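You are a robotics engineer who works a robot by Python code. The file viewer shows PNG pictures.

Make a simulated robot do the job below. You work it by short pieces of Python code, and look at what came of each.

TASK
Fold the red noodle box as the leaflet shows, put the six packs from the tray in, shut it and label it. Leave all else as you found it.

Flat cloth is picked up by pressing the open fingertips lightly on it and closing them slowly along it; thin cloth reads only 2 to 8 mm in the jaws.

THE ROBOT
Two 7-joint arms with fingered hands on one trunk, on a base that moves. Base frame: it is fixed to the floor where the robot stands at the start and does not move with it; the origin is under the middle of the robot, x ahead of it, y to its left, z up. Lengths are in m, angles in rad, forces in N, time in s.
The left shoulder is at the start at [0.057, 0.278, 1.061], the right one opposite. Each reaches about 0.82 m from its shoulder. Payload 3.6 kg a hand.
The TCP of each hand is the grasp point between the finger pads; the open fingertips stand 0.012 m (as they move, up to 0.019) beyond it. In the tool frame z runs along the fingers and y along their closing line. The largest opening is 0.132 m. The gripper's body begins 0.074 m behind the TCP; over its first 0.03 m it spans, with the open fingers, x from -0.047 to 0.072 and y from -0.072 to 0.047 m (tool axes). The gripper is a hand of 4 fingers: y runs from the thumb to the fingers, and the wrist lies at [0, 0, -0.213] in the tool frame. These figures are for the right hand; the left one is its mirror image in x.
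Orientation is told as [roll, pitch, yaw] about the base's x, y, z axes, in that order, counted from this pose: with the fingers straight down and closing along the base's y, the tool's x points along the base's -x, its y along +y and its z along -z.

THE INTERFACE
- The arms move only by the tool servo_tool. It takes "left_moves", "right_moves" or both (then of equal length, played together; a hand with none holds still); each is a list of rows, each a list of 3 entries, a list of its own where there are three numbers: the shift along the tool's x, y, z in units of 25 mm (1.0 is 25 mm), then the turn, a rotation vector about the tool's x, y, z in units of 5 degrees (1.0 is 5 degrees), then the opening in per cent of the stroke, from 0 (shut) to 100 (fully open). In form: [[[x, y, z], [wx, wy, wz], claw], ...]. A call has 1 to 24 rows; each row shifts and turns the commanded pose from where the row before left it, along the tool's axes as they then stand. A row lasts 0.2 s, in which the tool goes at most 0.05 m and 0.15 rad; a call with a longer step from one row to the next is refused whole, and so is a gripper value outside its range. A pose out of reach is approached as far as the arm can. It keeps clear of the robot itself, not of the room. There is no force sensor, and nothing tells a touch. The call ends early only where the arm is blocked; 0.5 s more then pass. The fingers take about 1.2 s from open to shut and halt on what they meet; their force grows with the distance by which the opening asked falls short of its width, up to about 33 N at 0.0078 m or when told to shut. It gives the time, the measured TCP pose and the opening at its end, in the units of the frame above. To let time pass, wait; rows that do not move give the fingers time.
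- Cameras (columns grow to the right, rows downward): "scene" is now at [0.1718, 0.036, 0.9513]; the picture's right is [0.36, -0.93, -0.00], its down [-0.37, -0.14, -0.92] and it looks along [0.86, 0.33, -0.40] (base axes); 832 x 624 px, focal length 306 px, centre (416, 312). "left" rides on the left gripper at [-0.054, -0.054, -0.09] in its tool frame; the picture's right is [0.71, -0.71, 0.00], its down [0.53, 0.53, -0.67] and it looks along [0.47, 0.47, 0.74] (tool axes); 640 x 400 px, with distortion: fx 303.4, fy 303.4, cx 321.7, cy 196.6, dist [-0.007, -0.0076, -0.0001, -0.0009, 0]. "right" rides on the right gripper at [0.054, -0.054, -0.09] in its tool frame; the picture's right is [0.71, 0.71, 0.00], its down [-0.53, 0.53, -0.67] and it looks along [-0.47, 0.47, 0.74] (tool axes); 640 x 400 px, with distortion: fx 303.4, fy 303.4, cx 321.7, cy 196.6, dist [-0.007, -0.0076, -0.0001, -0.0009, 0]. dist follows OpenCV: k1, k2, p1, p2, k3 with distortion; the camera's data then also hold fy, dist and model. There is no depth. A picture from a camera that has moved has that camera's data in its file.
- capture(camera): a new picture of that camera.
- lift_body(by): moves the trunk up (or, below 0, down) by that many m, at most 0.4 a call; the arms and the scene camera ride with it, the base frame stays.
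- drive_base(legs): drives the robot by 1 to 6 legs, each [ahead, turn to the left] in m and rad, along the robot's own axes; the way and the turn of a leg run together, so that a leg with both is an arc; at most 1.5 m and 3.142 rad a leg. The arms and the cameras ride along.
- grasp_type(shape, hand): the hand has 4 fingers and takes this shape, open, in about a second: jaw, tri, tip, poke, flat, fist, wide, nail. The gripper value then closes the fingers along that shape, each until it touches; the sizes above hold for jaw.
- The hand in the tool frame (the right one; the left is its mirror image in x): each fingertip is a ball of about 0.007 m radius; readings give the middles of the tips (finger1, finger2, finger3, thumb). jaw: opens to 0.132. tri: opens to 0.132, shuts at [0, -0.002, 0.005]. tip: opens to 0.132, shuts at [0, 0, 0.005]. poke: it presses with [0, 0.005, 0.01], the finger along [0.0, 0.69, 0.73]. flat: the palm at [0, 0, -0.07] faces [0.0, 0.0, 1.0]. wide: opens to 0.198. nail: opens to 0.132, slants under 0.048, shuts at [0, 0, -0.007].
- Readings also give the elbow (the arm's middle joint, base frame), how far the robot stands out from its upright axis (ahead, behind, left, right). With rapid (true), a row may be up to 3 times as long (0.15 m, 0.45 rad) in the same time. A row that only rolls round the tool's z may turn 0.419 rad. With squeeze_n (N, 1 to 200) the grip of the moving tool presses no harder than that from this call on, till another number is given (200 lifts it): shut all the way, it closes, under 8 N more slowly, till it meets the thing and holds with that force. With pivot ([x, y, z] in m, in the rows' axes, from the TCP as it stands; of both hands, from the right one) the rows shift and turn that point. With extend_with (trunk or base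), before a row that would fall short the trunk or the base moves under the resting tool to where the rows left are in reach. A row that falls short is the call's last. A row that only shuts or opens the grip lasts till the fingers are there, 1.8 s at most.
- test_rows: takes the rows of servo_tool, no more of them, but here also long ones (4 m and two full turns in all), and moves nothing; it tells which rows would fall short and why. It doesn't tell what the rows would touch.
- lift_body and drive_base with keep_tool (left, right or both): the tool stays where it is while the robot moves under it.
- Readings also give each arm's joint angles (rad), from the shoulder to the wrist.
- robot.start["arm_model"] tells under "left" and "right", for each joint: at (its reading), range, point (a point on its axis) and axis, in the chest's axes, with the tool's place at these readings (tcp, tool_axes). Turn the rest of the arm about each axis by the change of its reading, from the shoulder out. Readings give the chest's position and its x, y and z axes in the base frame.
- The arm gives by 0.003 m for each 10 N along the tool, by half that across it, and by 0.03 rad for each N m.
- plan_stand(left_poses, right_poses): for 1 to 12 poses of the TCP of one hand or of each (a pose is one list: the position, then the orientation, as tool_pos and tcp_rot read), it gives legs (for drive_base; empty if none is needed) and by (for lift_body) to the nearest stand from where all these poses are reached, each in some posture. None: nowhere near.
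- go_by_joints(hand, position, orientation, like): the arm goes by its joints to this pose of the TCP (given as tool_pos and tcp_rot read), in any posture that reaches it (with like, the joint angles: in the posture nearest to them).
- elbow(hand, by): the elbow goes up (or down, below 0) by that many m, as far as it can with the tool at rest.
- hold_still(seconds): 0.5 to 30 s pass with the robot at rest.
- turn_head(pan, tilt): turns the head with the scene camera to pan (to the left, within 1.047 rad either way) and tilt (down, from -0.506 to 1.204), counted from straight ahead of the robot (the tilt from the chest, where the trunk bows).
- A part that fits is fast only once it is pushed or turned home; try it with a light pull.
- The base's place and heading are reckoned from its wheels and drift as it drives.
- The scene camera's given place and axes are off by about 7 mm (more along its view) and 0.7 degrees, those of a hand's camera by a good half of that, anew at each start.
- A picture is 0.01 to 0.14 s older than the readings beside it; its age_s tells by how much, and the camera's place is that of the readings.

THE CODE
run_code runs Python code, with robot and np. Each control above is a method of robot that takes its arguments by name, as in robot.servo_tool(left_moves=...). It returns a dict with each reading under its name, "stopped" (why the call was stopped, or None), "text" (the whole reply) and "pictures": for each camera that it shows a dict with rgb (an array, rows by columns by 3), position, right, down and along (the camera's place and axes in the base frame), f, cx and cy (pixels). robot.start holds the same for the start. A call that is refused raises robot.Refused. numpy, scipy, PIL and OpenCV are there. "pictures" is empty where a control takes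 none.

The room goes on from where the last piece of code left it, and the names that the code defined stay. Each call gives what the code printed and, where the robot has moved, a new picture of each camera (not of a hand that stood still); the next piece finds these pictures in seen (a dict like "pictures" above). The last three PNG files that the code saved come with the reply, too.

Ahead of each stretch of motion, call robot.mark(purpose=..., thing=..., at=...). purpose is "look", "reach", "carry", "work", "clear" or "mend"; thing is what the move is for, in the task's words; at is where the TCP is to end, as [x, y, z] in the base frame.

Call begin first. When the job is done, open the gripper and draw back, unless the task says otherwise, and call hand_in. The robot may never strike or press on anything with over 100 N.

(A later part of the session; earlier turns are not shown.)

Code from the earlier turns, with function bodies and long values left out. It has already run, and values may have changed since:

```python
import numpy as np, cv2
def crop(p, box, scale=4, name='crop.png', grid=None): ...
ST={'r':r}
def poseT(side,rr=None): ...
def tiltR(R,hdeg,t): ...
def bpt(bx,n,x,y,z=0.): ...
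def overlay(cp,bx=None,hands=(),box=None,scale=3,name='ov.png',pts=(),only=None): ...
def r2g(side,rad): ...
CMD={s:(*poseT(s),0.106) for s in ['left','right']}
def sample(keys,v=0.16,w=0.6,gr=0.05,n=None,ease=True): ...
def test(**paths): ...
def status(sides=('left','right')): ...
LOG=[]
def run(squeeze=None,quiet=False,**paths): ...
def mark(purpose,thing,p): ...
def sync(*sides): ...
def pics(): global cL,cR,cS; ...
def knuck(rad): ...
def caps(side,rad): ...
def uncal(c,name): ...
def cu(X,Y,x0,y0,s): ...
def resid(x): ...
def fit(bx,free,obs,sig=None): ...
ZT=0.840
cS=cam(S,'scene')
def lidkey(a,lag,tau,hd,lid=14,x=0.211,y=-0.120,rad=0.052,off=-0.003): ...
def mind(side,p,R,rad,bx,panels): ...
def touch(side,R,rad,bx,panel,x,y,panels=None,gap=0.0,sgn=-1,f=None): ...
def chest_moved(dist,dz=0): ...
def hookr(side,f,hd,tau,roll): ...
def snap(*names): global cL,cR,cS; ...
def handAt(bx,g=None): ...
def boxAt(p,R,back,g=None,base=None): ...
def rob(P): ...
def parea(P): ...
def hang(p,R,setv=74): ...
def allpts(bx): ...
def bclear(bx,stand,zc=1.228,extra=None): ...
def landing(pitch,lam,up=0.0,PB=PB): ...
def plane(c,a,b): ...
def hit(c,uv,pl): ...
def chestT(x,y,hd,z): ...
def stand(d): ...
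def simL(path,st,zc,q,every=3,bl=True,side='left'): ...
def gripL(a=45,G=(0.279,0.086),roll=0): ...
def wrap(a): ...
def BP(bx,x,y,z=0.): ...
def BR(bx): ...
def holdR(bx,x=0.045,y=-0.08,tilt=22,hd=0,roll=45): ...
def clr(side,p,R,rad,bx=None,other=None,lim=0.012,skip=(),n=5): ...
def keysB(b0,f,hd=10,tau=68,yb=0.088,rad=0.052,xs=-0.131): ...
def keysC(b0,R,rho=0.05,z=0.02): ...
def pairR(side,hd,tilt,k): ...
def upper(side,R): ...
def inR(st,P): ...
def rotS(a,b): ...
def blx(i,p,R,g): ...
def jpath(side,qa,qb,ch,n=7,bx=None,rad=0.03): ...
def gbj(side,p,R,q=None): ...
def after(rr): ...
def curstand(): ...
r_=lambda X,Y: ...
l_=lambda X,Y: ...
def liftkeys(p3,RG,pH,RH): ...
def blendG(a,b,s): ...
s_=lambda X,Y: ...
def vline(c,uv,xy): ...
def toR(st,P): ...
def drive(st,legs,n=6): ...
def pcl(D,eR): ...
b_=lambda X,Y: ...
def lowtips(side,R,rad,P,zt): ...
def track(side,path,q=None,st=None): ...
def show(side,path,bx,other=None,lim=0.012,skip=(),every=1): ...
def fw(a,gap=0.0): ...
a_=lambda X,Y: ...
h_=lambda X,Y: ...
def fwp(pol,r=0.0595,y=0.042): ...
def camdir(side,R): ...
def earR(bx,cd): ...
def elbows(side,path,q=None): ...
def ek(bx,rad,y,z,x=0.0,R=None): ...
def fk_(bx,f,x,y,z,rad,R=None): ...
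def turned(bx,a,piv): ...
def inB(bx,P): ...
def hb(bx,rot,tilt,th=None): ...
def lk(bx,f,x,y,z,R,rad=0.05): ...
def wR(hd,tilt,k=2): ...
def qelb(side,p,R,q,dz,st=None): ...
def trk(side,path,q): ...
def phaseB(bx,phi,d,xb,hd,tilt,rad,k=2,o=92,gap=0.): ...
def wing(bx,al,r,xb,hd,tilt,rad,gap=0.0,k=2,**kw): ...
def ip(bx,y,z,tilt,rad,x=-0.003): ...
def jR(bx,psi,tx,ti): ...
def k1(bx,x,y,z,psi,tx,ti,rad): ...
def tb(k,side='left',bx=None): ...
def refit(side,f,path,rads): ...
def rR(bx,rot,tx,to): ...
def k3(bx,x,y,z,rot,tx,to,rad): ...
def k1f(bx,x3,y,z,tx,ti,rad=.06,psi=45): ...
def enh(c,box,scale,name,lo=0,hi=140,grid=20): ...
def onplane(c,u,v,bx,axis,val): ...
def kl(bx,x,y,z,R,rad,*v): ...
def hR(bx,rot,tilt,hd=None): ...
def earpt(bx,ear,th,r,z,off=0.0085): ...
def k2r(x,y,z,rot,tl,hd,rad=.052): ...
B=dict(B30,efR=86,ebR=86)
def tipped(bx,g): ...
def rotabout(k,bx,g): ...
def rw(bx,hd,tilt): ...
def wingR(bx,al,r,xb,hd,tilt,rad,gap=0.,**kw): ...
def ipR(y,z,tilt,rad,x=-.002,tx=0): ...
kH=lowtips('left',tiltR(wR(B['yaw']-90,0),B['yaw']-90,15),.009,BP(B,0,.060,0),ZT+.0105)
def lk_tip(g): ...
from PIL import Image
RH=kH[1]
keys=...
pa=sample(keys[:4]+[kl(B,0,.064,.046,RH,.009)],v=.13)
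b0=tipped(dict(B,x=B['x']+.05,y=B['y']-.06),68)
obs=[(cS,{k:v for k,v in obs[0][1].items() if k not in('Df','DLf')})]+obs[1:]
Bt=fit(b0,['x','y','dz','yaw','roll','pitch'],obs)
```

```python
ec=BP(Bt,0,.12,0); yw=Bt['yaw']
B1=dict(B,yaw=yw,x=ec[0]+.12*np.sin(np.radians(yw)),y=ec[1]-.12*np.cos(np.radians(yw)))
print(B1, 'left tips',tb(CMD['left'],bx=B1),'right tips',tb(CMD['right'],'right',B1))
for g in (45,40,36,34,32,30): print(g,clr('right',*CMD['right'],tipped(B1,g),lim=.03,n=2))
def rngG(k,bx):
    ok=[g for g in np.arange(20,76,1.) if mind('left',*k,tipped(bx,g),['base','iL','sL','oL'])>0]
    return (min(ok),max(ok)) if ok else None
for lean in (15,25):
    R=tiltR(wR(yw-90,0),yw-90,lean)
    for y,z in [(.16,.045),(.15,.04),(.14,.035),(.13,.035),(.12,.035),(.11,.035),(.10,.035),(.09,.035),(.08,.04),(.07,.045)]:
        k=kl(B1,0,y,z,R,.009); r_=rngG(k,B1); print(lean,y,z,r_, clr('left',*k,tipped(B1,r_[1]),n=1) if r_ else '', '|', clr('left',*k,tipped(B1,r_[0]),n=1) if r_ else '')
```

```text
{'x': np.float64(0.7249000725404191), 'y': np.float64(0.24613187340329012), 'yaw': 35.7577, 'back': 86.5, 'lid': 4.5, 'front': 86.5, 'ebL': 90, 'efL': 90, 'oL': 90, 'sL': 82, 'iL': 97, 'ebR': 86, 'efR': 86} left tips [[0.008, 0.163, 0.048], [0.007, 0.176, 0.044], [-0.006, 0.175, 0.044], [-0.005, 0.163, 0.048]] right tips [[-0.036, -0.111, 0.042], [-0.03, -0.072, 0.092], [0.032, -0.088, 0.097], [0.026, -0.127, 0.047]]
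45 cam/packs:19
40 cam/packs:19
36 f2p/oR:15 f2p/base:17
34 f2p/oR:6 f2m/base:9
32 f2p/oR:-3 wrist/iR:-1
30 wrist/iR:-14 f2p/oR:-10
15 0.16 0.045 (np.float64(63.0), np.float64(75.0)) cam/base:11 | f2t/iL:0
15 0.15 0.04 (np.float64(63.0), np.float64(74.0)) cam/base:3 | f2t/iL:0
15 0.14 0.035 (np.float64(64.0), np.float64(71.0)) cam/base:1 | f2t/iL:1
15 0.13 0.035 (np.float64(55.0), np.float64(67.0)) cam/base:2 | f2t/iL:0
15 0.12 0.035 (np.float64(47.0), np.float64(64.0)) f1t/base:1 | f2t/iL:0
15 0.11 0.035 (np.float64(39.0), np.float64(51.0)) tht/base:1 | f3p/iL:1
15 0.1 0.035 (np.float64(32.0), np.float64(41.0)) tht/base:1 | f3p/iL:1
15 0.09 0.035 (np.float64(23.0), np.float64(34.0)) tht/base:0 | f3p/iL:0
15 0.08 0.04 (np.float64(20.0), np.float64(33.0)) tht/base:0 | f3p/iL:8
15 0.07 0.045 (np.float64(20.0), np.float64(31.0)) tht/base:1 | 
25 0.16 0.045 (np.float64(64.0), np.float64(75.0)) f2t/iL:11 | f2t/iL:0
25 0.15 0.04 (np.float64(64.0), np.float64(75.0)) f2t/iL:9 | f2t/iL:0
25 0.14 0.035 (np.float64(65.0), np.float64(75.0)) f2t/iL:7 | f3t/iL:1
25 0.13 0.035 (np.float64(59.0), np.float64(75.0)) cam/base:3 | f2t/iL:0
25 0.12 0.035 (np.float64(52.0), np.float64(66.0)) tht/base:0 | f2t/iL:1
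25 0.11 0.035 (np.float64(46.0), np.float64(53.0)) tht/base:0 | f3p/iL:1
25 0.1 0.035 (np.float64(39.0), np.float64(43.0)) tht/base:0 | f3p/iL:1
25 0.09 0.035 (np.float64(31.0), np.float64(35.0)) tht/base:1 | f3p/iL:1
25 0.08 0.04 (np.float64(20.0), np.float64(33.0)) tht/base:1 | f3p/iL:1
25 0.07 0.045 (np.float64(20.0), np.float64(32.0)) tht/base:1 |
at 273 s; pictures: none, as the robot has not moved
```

```python
keys=[CMD['left']]+[kl(B1,0,y,z,RH,.009) for y,z in [(.15,.041),(.13,.037),(.11,.037),(.088,.039)]]
pa=sample(keys,v=.055); print(len(pa)); track('left',pa)
mark('mend','noodle box (lay it back down)',pa[-1][0])
run(left=pa)
snap()
overlay(cS,tipped(B1,33),hands=[('left',*CMD['left']),('right',*CMD['right'])],box=(330,30,832,400),scale=2.5,name='ov.png')
```

```text
9
left rows 9 elbow y 0.390..0.443 z min 1.10 margin 0.60 (joint 2 row 8) err 0.0002 q end [ 1.13  0.2  -0.9   0.88  1.15 -1.35  1.62] max dq 0.03
left p [0.672 0.321 0.884] dev mm [-0.8  2.  -1.1] rot dev deg [-0.04  0.06  0.09] open 0.0067 elbow [0.351 0.389 1.116] q [ 1.12  0.2  -0.88  0.89  1.14 -1.36  1.62]
at 275 s; pictures: scene, left, ov.png
```

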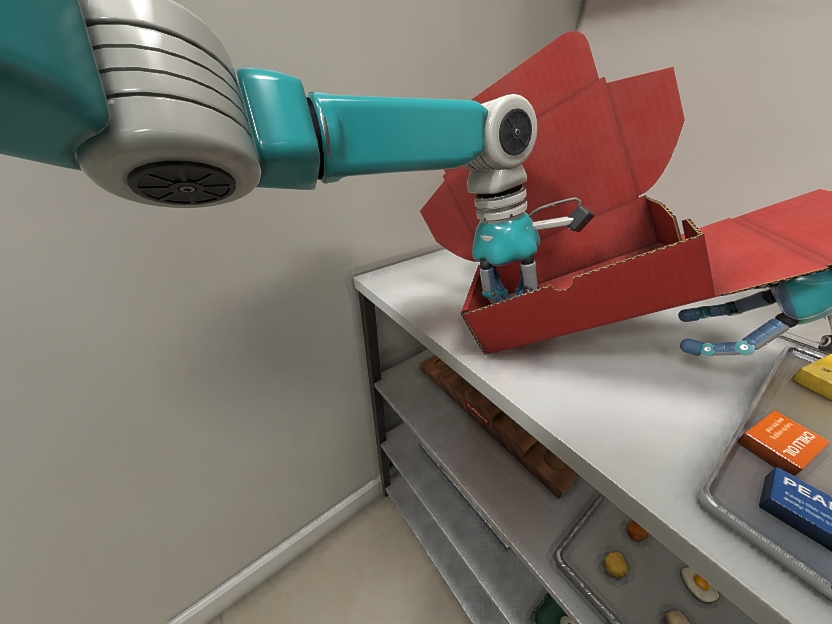

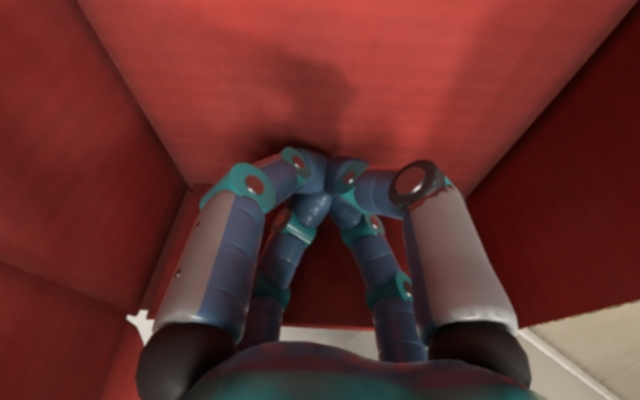

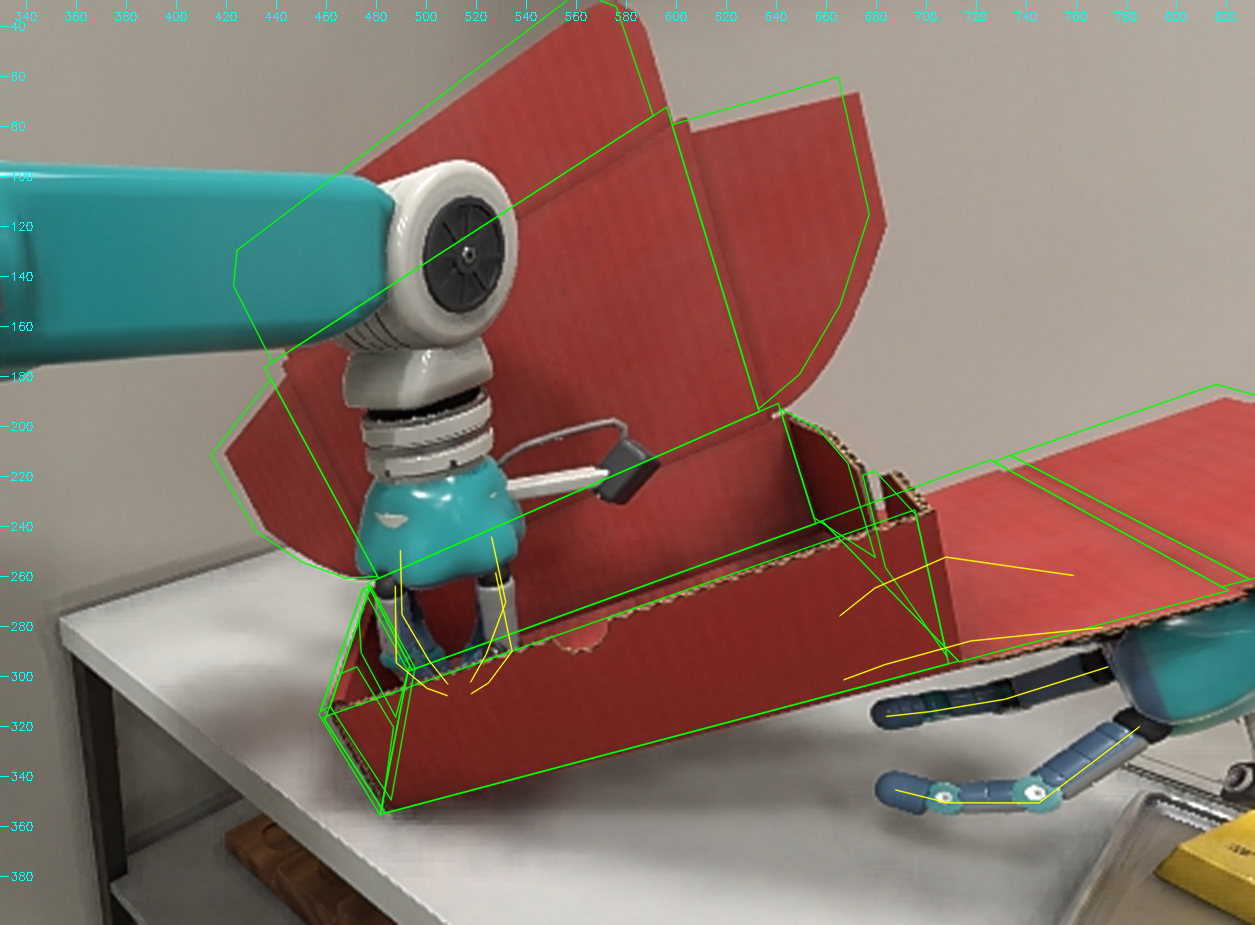

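```python
keys=[CMD['left'],kl(B,0,.070,.040,RH,.009)]
pa=sample(keys,v=.09); print(len(pa)); track('left',pa)
print([ (g,round(mind('left',*pa[-1],tipped(B,g),['iL','sL'])*1000),round(mind('left',*pa[-1],tipped(B,g),['base'])*1000)) for g in (28,24,20)])
mark('mend','noodle box (draw it back into place)',pa[-1][0])
run(left=pa)
snap()
overlay(cS,tipped(B,23.5),hands=[('left',*CMD['left']),('right',*CMD['right'])],box=(330,30,832,400),scale=2.5,name='ov.png')
```

```text
7
left rows 7 elbow y 0.395..0.447 z min 1.10 margin 0.60 (joint 6 row 6) err 0.0001 q end [ 1.01  0.41 -0.85  1.11  1.18 -1.41  1.58] max dq 0.05
[(28, 25, 0), (24, 21, 5), (20, 17, 10)]
left p [0.623 0.39  0.886] dev mm [ 0.7  0.3 -0.1] rot dev deg [ 0.12 -0.07  0.07] open 0.0039 elbow [0.298 0.448 1.102] q [ 1.01  0.43 -0.86  1.12  1.19 -1.4   1.59]
at 277 s; pictures: scene, left, ov.png
```

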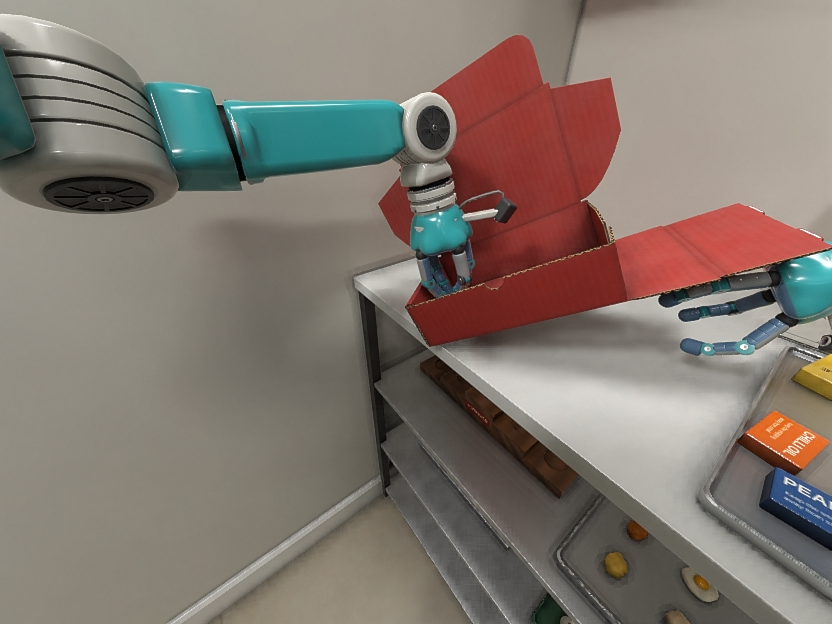

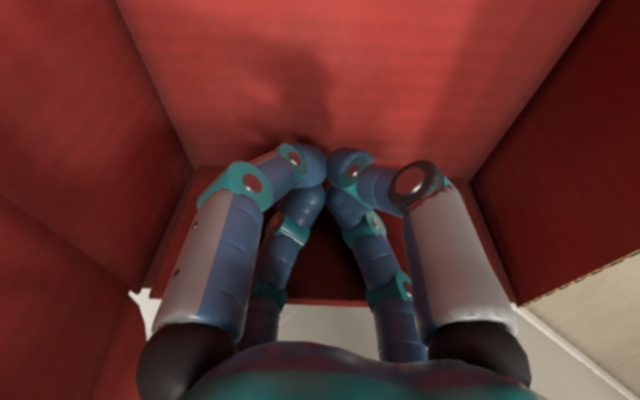

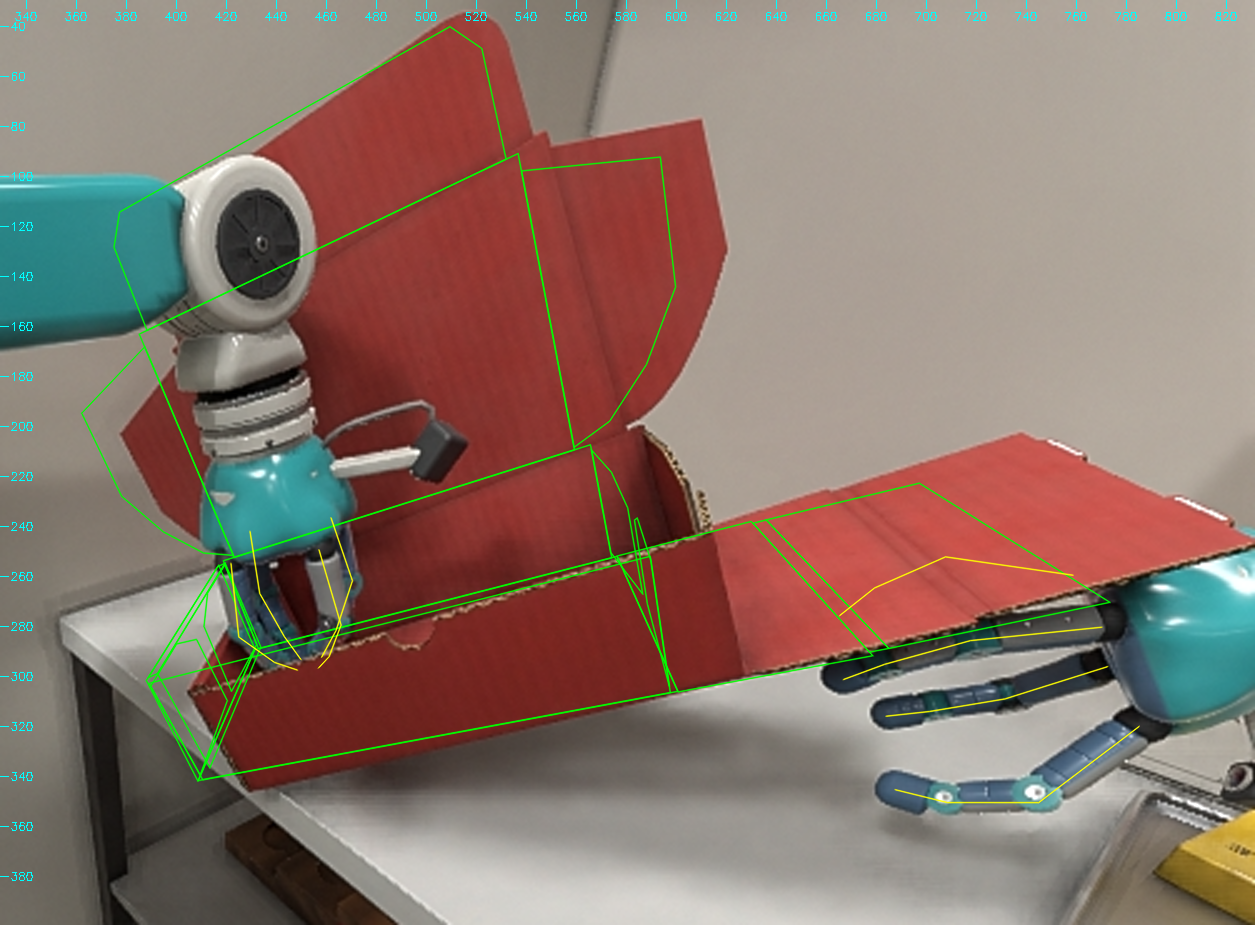

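```python
crop(cS,(390,190,660,360),4.5,'a.png',10)
crop(cS,(600,60,832,320),4.5,'b.png',10)
print(ST['r']['left_fingertips'])
```

```text
[[-0.0094, -0.001, 0.0058], [0.0003, 0.0098, 0.006], [0.0087, -0.0002, 0.0058], [0.0, -0.008, 0.0052]]
at 277 s; pictures: a.png, b.png
```

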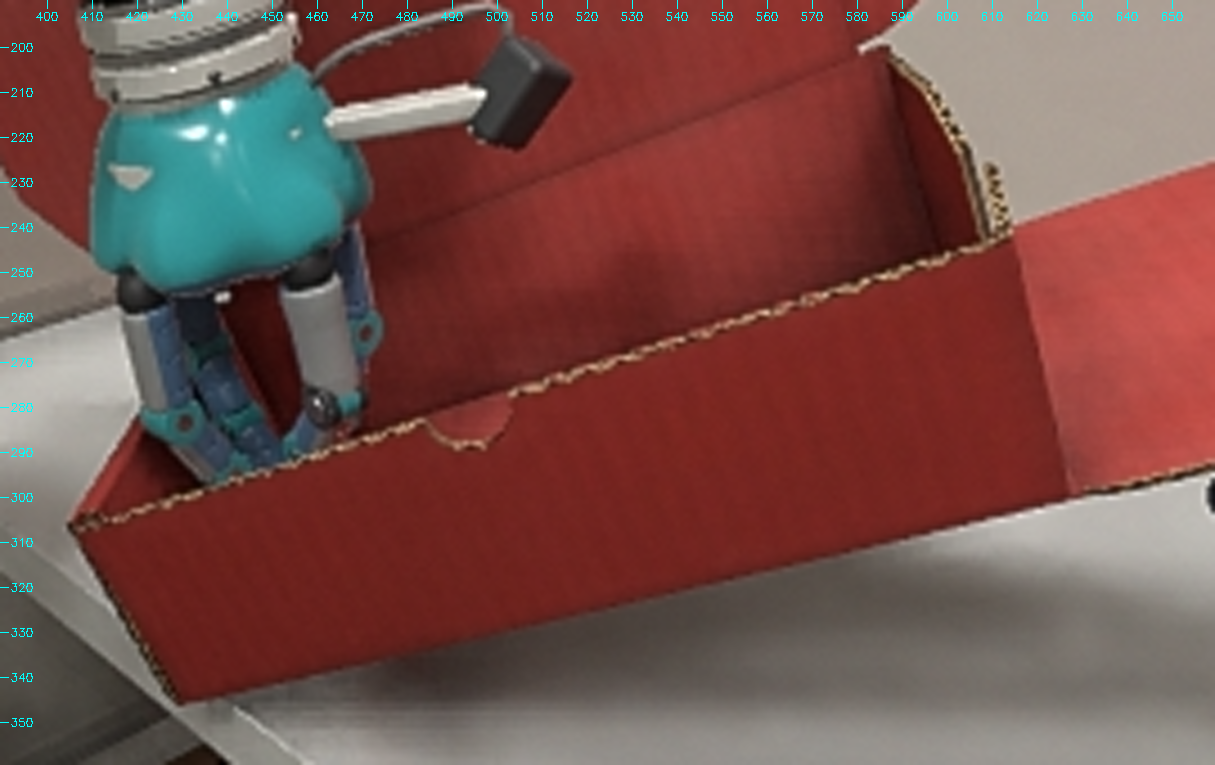

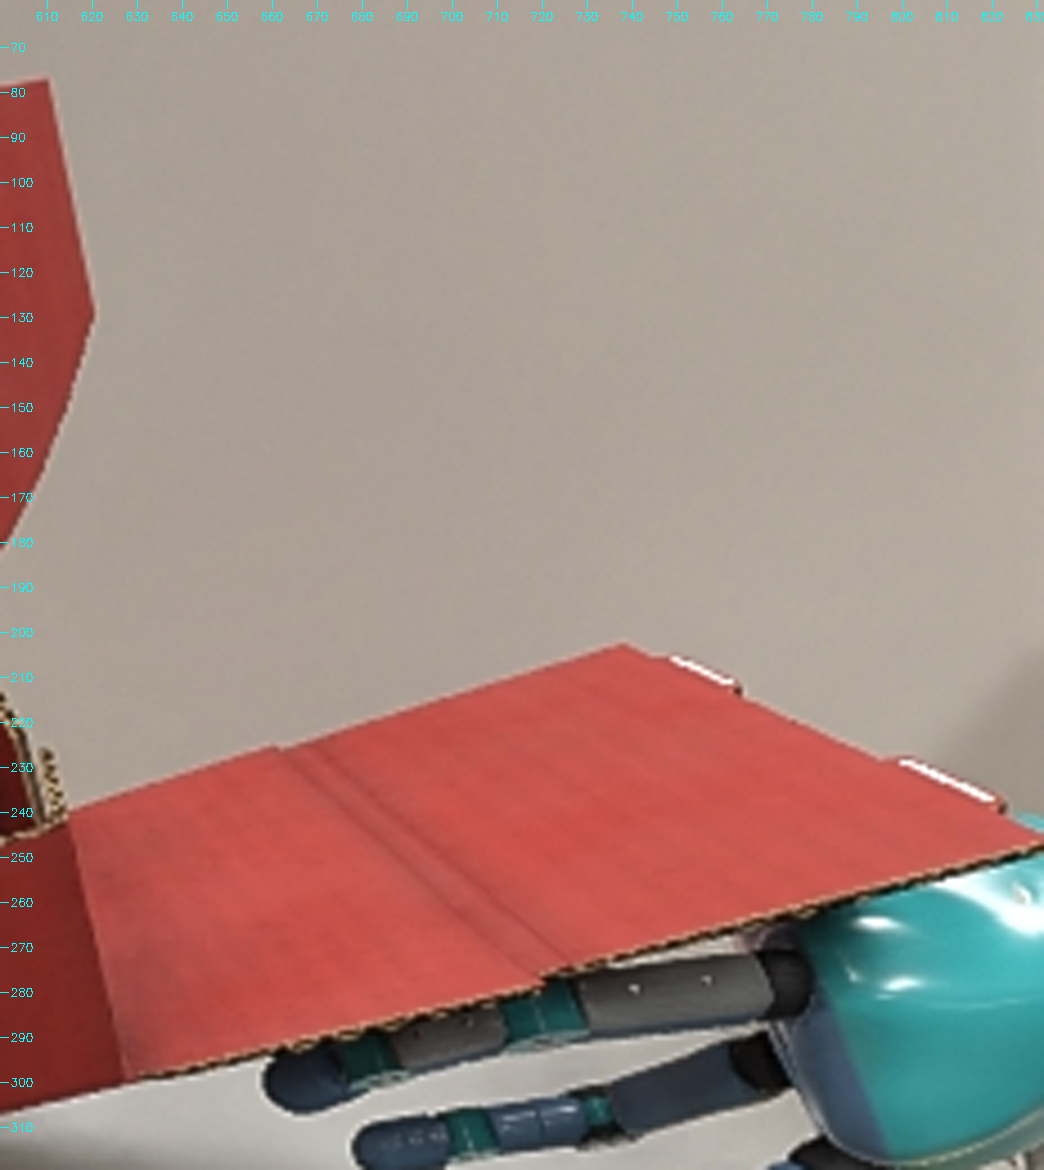

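```python
obs=[(cS,{'bFL':(430,345.5),'fTL':(407,306),'bFR':(627,299.5),'fTR':(614.5,242),'bTR':(586.5,200.5),'nL':(483.5,283),'nR':(503.5,277),'oRf':(720,277),'oRb':(661,225.5),'RWb':(738,202.5)}),
     (cL,{('base',.0745,.111):(192,167),('base',-.0745,.111):(470,180),'bTL':(140,289),'fTL':(521,304)})]
Bt=fit(tipped(B,27),['x','y','dz','yaw','roll'],obs)
ec=BP(Bt,0,.12,0); yw=Bt['yaw']; print(ec)
B2=dict(B,yaw=yw,x=float(ec[0]+.12*np.sin(np.radians(yw))),y=float(ec[1]-.12*np.cos(np.radians(yw))))
print(B2,inB(B,BP(B2,0,0,0)))
print('left tips',tb(CMD['left'],bx=B2),'right tips',tb(CMD['right'],'right',B2))
Bold=dict(B); B=B2
def planB():
    return [wingR(B,84,.117,-.006,82,43,.045),ipR(.099,.124,38,.045),ipR(.076,.104,29,.045),ipR(.070,.080,20,.045,tx=3),ipR(.071,.055,12,.045,tx=4),ipR(.076,.032,5,.045,tx=5),ipR(.09,.017,0,.045,tx=5),ipR(.108,.017,-3,.045,tx=5)]
kB=planB(); pr=sample([CMD['right']]+kB,v=.08); track('right',pr); print(len(pr))
print(test(right=sample([CMD['right']]+kB,v=.12)))
for k in kB: print(tb(k,'right'))
```

```text
{'x': 0.6726, 'y': 0.3151, 'yaw': 36.2052, 'back': 86.5, 'lid': 4.5, 'front': 86.5, 'ebL': 90, 'efL': 90, 'oL': 90, 'sL': 82, 'iL': 97, 'ebR': 86, 'efR': 86, 'dz': 0.0569, 'roll': -28.5679} res [-0.1  1.2 -0.3  1.3  1.9  0.8  0.  -0.7  0.5 -2.   0.6 -0.3 -0.1 -0.4  0.2  1.  -0.2 -0.3 -0.6  0.3  1.4 -2.2 -0.1 -3.   0.   7.1 -4.4  3.5]
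[0.61  0.4   0.841]
{'x': 0.681229746108501, 'y': 0.3033111922645065, 'yaw': 36.2052, 'back': 86.5, 'lid': 4.5, 'front': 86.5, 'ebL': 90, 'efL': 90, 'oL': 90, 'sL': 82, 'iL': 97, 'ebR': 86, 'efR': 86} [[-0.008 -0.033  0.   ]]
left tips [[0.01, 0.097, 0.042], [0.01, 0.11, 0.038], [-0.003, 0.109, 0.038], [-0.003, 0.097, 0.042]] right tips [[-0.035, -0.183, 0.042], [-0.029, -0.144, 0.092], [0.033, -0.16, 0.097], [0.026, -0.199, 0.047]]
right rows 14 elbow y -0.230..-0.049 z min 1.17 margin 0.61 (joint 3 row 13) err 0.0001 q end [ 1.54  0.39 -1.96  1.05 -1.31  0.96  1.64] max dq 0.12
14
every row is in reach
right fingertips at the last pose, as now bent (base frame): [[0.77, -0.027, 0.859], [0.745, 0.03, 0.855], [0.803, 0.056, 0.861], [0.828, -0.003, 0.864]]
[[-0.044, -0.187, 0.071], [-0.038, -0.141, 0.115], [0.026, -0.15, 0.115], [0.019, -0.196, 0.071]]
[[-0.034, -0.149, 0.085], [-0.034, -0.099, 0.124], [0.03, -0.099, 0.124], [0.03, -0.149, 0.085]]
[[-0.034, -0.132, 0.073], [-0.034, -0.076, 0.104], [0.03, -0.076, 0.104], [0.03, -0.132, 0.073]]
[[-0.033, -0.13, 0.057], [-0.034, -0.07, 0.078], [0.03, -0.07, 0.082], [0.03, -0.13, 0.06]]
[[-0.033, -0.133, 0.04], [-0.034, -0.071, 0.053], [0.03, -0.071, 0.057], [0.03, -0.133, 0.044]]
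[[-0.033, -0.139, 0.024], [-0.034, -0.076, 0.029], [0.03, -0.076, 0.035], [0.03, -0.14, 0.029]]
[[-0.034, -0.154, 0.014], [-0.034, -0.09, 0.014], [0.03, -0.09, 0.02], [0.03, -0.154, 0.02]]
[[-0.034, -0.172, 0.018], [-0.034, -0.108, 0.014], [0.03, -0.108, 0.02], [0.03, -0.171, 0.023]]
at 277 s; pictures: scene
```

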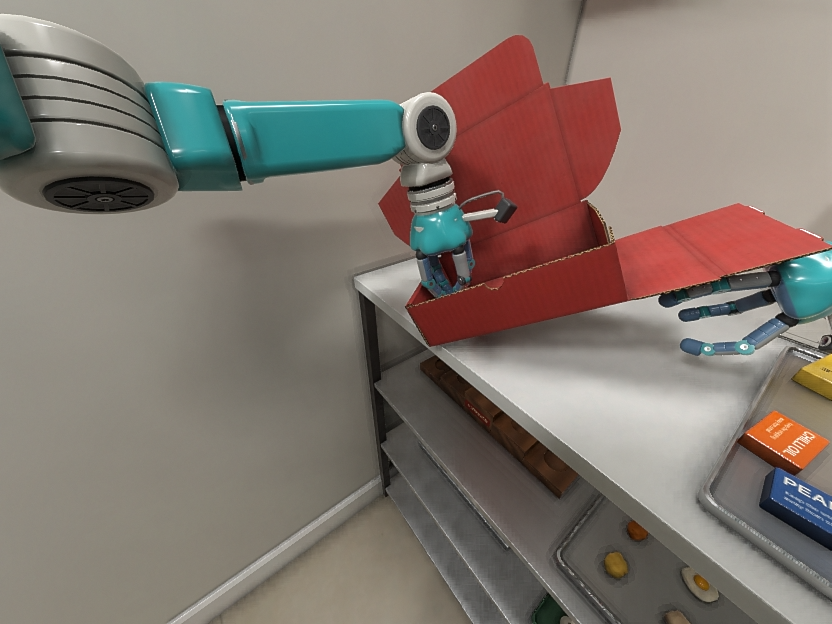

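```python
RH=tiltR(wR(B['yaw']-90,0),B['yaw']-90,15)
kH=lowtips('left',RH,.009,BP(B,0,.059,0),ZT+.0105); kHp=(kH[0]-[0,0,.012],RH,.009)
keys=[CMD['left'],kl(B,0,.078,.043,RH,.009,.08),kl(B,0,.063,.040,RH,.009,.06),(kH[0],RH,.009,.03),(kHp[0],RH,.009,.03)]
pa=sample(keys); print(len(pa))
mark('work','noodle box (hold it flat, right side wall up)',kH[0])
run(left=pa); status(['right'])
snap()
overlay(cS,dict(B,oR=82),hands=[('left',*poseT('left'),.009),('right',*CMD['right'])],box=(380,100,832,420),scale=2.8,name='ov.png')
print(ST['r']['left_fingertips'],ST['r']['right_fingertips'])
```

```text
11
left p [0.648 0.354 0.855] dev mm [ 1.9  1.8 10.1] rot dev deg [ 0.01 -0.46  0.22] open 0.0049 elbow [0.326 0.413 1.096] q [ 1.04  0.28 -0.89  0.94  1.15 -1.33  1.52]
right p [0.785 0.158 0.914] dev mm [ 2.1 -2.2 -0.1] rot dev deg [ 0.15 -0.18 -0.12] open 0.0761 elbow [ 0.711 -0.238  1.15 ] q [ 1.03  0.87 -1.31  1.26 -0.78  0.68  0.95]
[[-0.0094, -0.001, 0.0058], [0.0002, 0.007, 0.0046], [0.0067, 0.0005, 0.004], [0.0, -0.008, 0.0052]] [[0.0439, 0.0001, 0.0051], [0.0004, 0.0458, 0.0057], [-0.0451, 0.001, 0.0051], [-0.0002, -0.045, 0.0049]]
at 280 s; pictures: scene, left, ov.png
```

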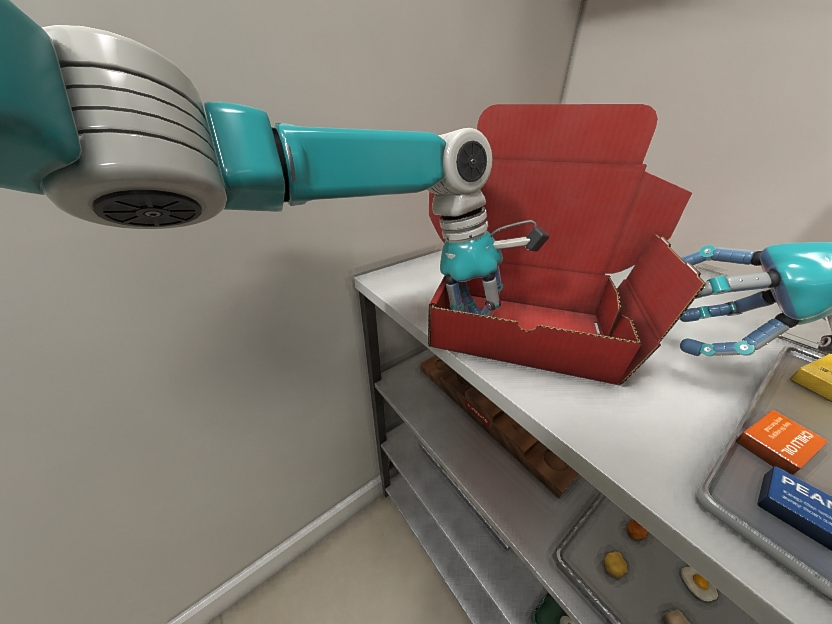

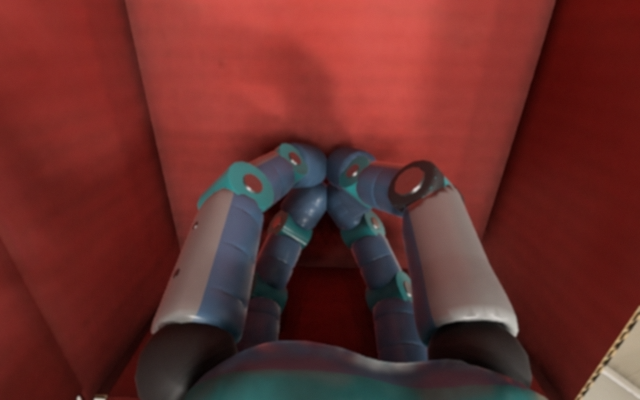

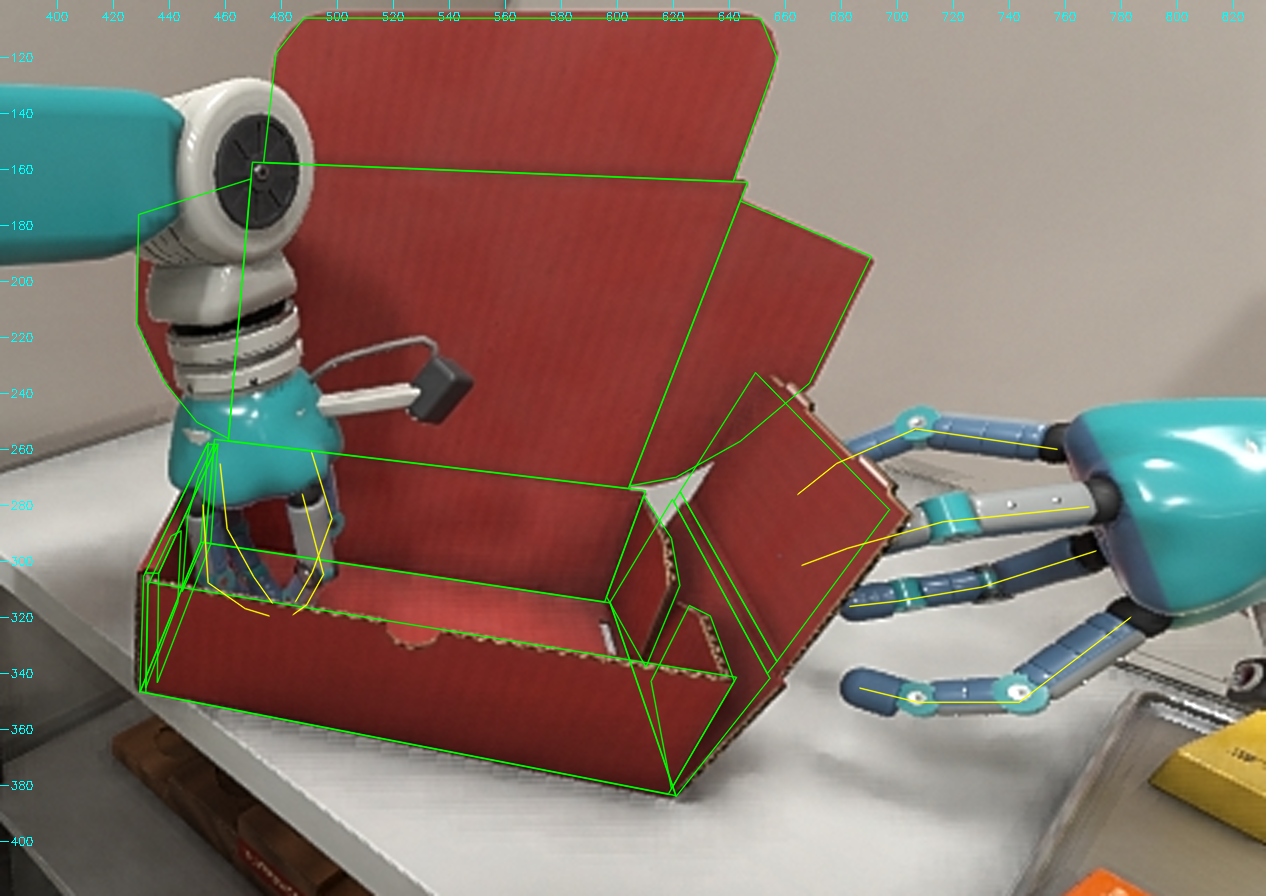

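```python
kB=planB()
pr=sample([CMD['right']]+kB[:6],v=.085); print(len(pr))
show('right',pr,dict(B,oR=90),other=('left',*CMD['left']),skip=('iR','sR'),lim=.006)
mark('work','right inner wall (over and down)',pr[-1][0])
run(right=pr); status(['left'])
snap()
crop(cS,(400,180,800,420),3,'a.png',20)
print(ST['r']['right_fingertips'])
```

```text
11
  6 [0.741 0.218 0.929] f1t/oR:2 f1t/efR:2 tht/ebR:3
  7 [0.74  0.22  0.915] f1t/efR:1 tht/ebR:1 f1t/oR:1
  8 [0.74  0.219 0.898] f1t/efR:3 tht/ebR:4 f1t/oR:4
right p [0.743 0.214 0.876] dev mm [ 0.1 -0.6  0.8] rot dev deg [0.06 0.16 0.03] open 0.0761 elbow [ 0.681 -0.061  1.227] q [ 1.52  0.42 -1.87  1.06 -1.27  0.92  1.59]
left p [0.646 0.353 0.856] dev mm [ 0.9  0.8 11.3] rot dev deg [ 0.01 -0.46  0.22] open 0.0038 elbow [0.329 0.409 1.095] q [ 1.04  0.28 -0.89  0.94  1.15 -1.33  1.52]
[[0.0439, 0.0001, 0.0051], [0.0004, 0.0458, 0.0057], [-0.0451, 0.001, 0.0051], [-0.0002, -0.045, 0.0049]]
at 283 s; pictures: scene, right, a.png
```

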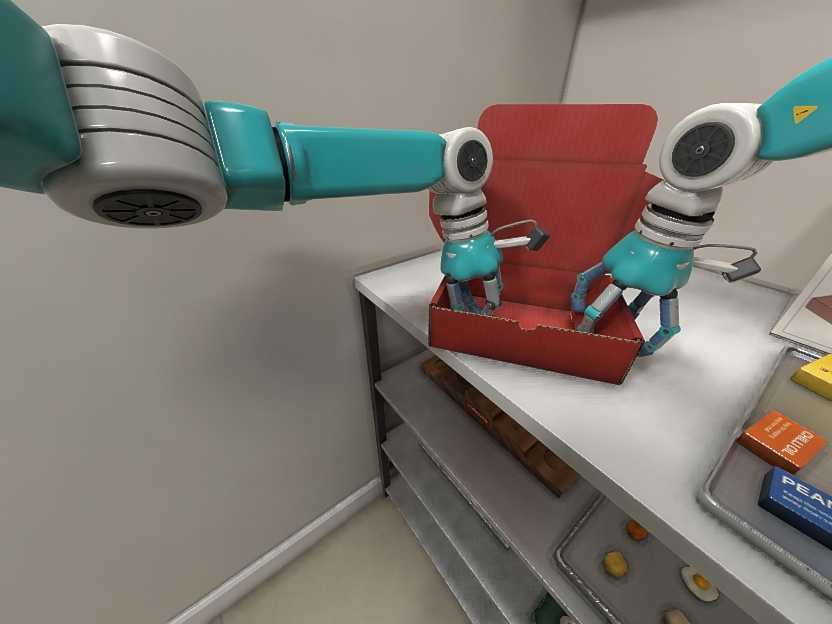

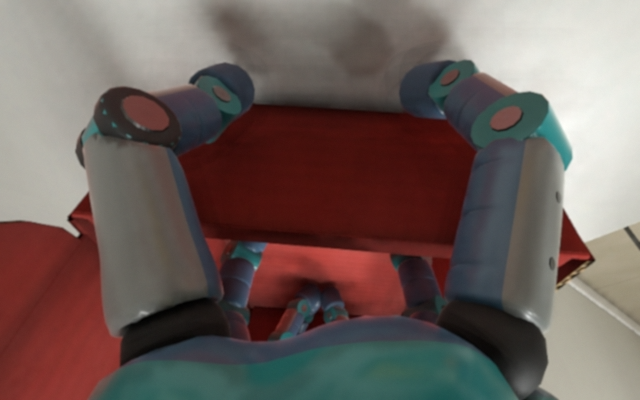

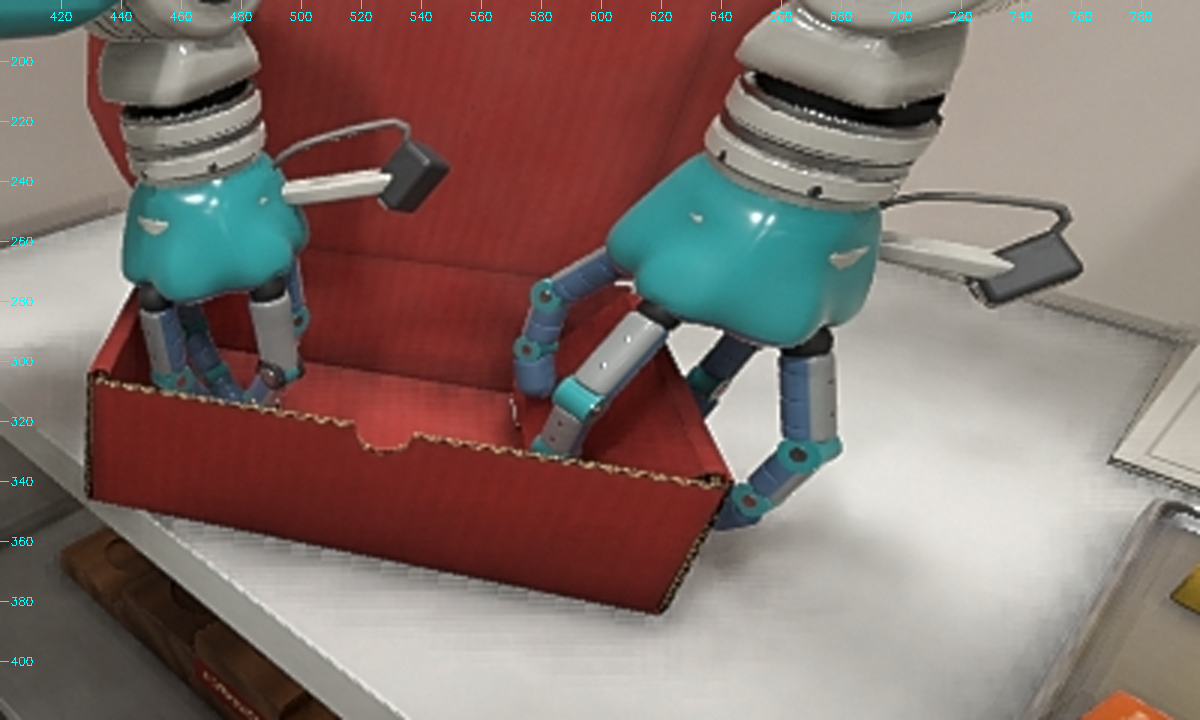

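```python
pr=sample([CMD['right']]+kB[6:],v=.035); print(len(pr))
mark('work','right inner wall (press out against the ears)',pr[-1][0])
run(right=pr); status(['left'])
snap()
crop(cS,(400,180,800,420),3,'a.png',20)
print(ST['r']['right_fingertips'], tb((*poseT('right'),.045),'right'))
overlay(cR,dict(B,oR=90,sR=82,iR=90),scale=2,name='ov.png',only=['base','oR','sR','front','back'])
```

```text
7
right p [0.757 0.196 0.869] dev mm [-4.6  7.1  3.9] rot dev deg [ 1.11  0.68 -0.6 ] open 0.0781 elbow [ 0.679 -0.05   1.227] q [ 1.53  0.39 -1.93  1.04 -1.31  0.96  1.64]
left p [0.65  0.349 0.855] dev mm [ 4.2 -3.1 10.2] rot dev deg [-0.34 -0.93 -0.23] open 0.0036 elbow [0.329 0.408 1.094] q [ 1.04  0.27 -0.89  0.94  1.15 -1.32  1.52]
[[0.0439, 0.0001, 0.0051], [0.0005, 0.0495, 0.0054], [-0.0474, -0.0006, 0.0051], [-0.0002, -0.045, 0.0049]] [[-0.034, -0.163, 0.021], [-0.033, -0.099, 0.019], [0.03, -0.1, 0.024], [0.03, -0.163, 0.026]]
at 285 s; pictures: scene, right, left, a.png, ov.png
```

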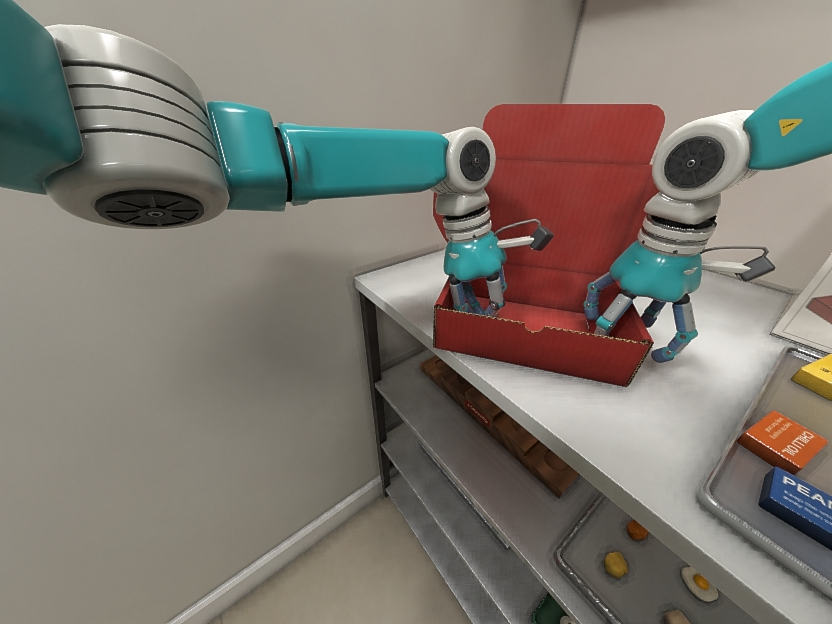

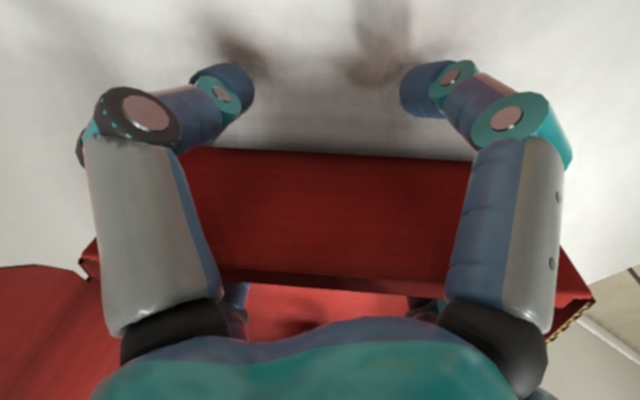

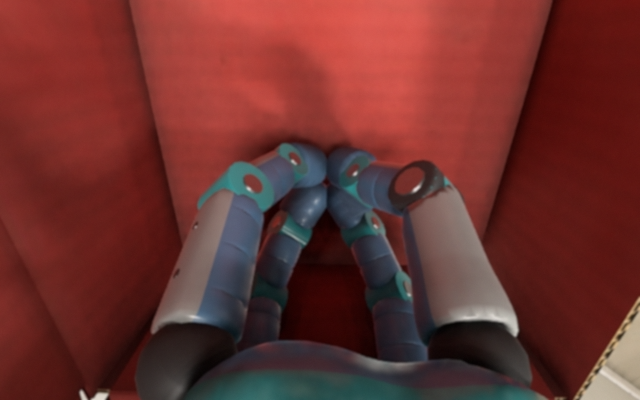

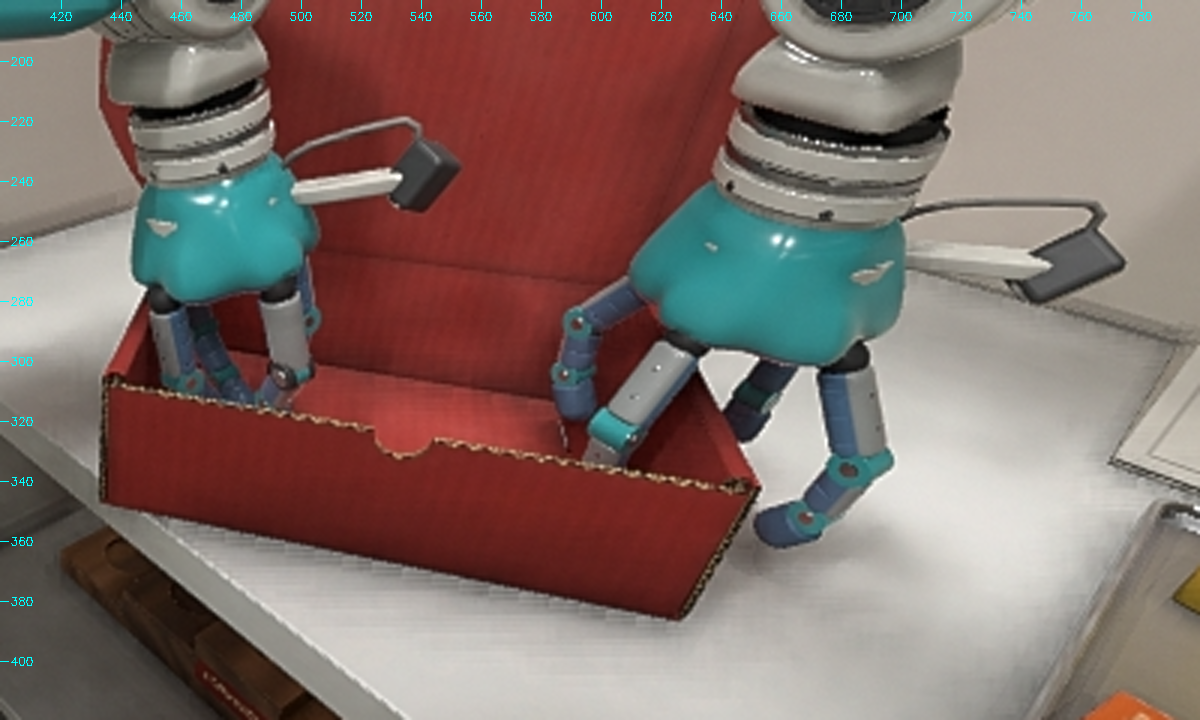

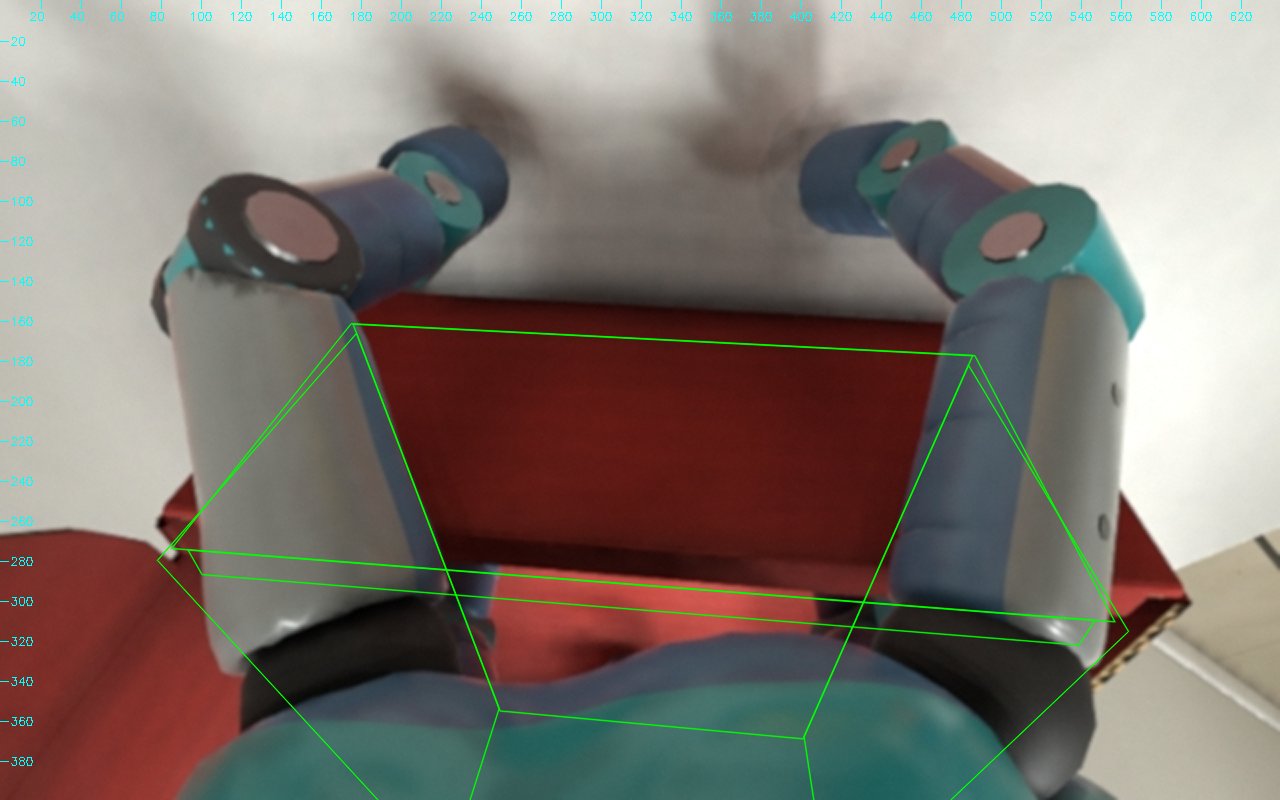

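```python
k=ipR(.122,.016,-3,.045,tx=5)
pr=sample([CMD['right'],k],v=.02); print(len(pr))
mark('work','right inner wall (press out against the ears)',pr[-1][0])
run(right=pr); status(['left'])
snap()
crop(cS,(400,180,800,420),3,'a.png',20)
print(ST['r']['right_fingertips'], tb((*poseT('right'),.045),'right'))
crop(cS,(560,270,680,400),8,'b.png',10)
```

```text
5
right p [0.764 0.183 0.866] dev mm [-5.5  4.8  2. ] rot dev deg [ 0.85  0.49 -0.55] open 0.0763 elbow [ 0.682 -0.059  1.229] q [ 1.53  0.42 -1.94  1.07 -1.32  0.95  1.64]
left p [0.65  0.347 0.858] dev mm [ 4.  -4.7 12.6] rot dev deg [-0.27 -0.83 -0.34] open 0.0037 elbow [0.328 0.408 1.098] q [ 1.04  0.27 -0.89  0.94  1.15 -1.32  1.52]
[[0.0439, 0.0001, 0.0051], [0.0, 0.0452, 0.0048], [-0.0453, 0.0006, 0.0045], [-0.0002, -0.045, 0.0049]] [[-0.036, -0.178, 0.018], [-0.035, -0.115, 0.016], [0.028, -0.115, 0.021], [0.028, -0.179, 0.024]]
at 286 s; pictures: scene, right, a.png, b.png
```

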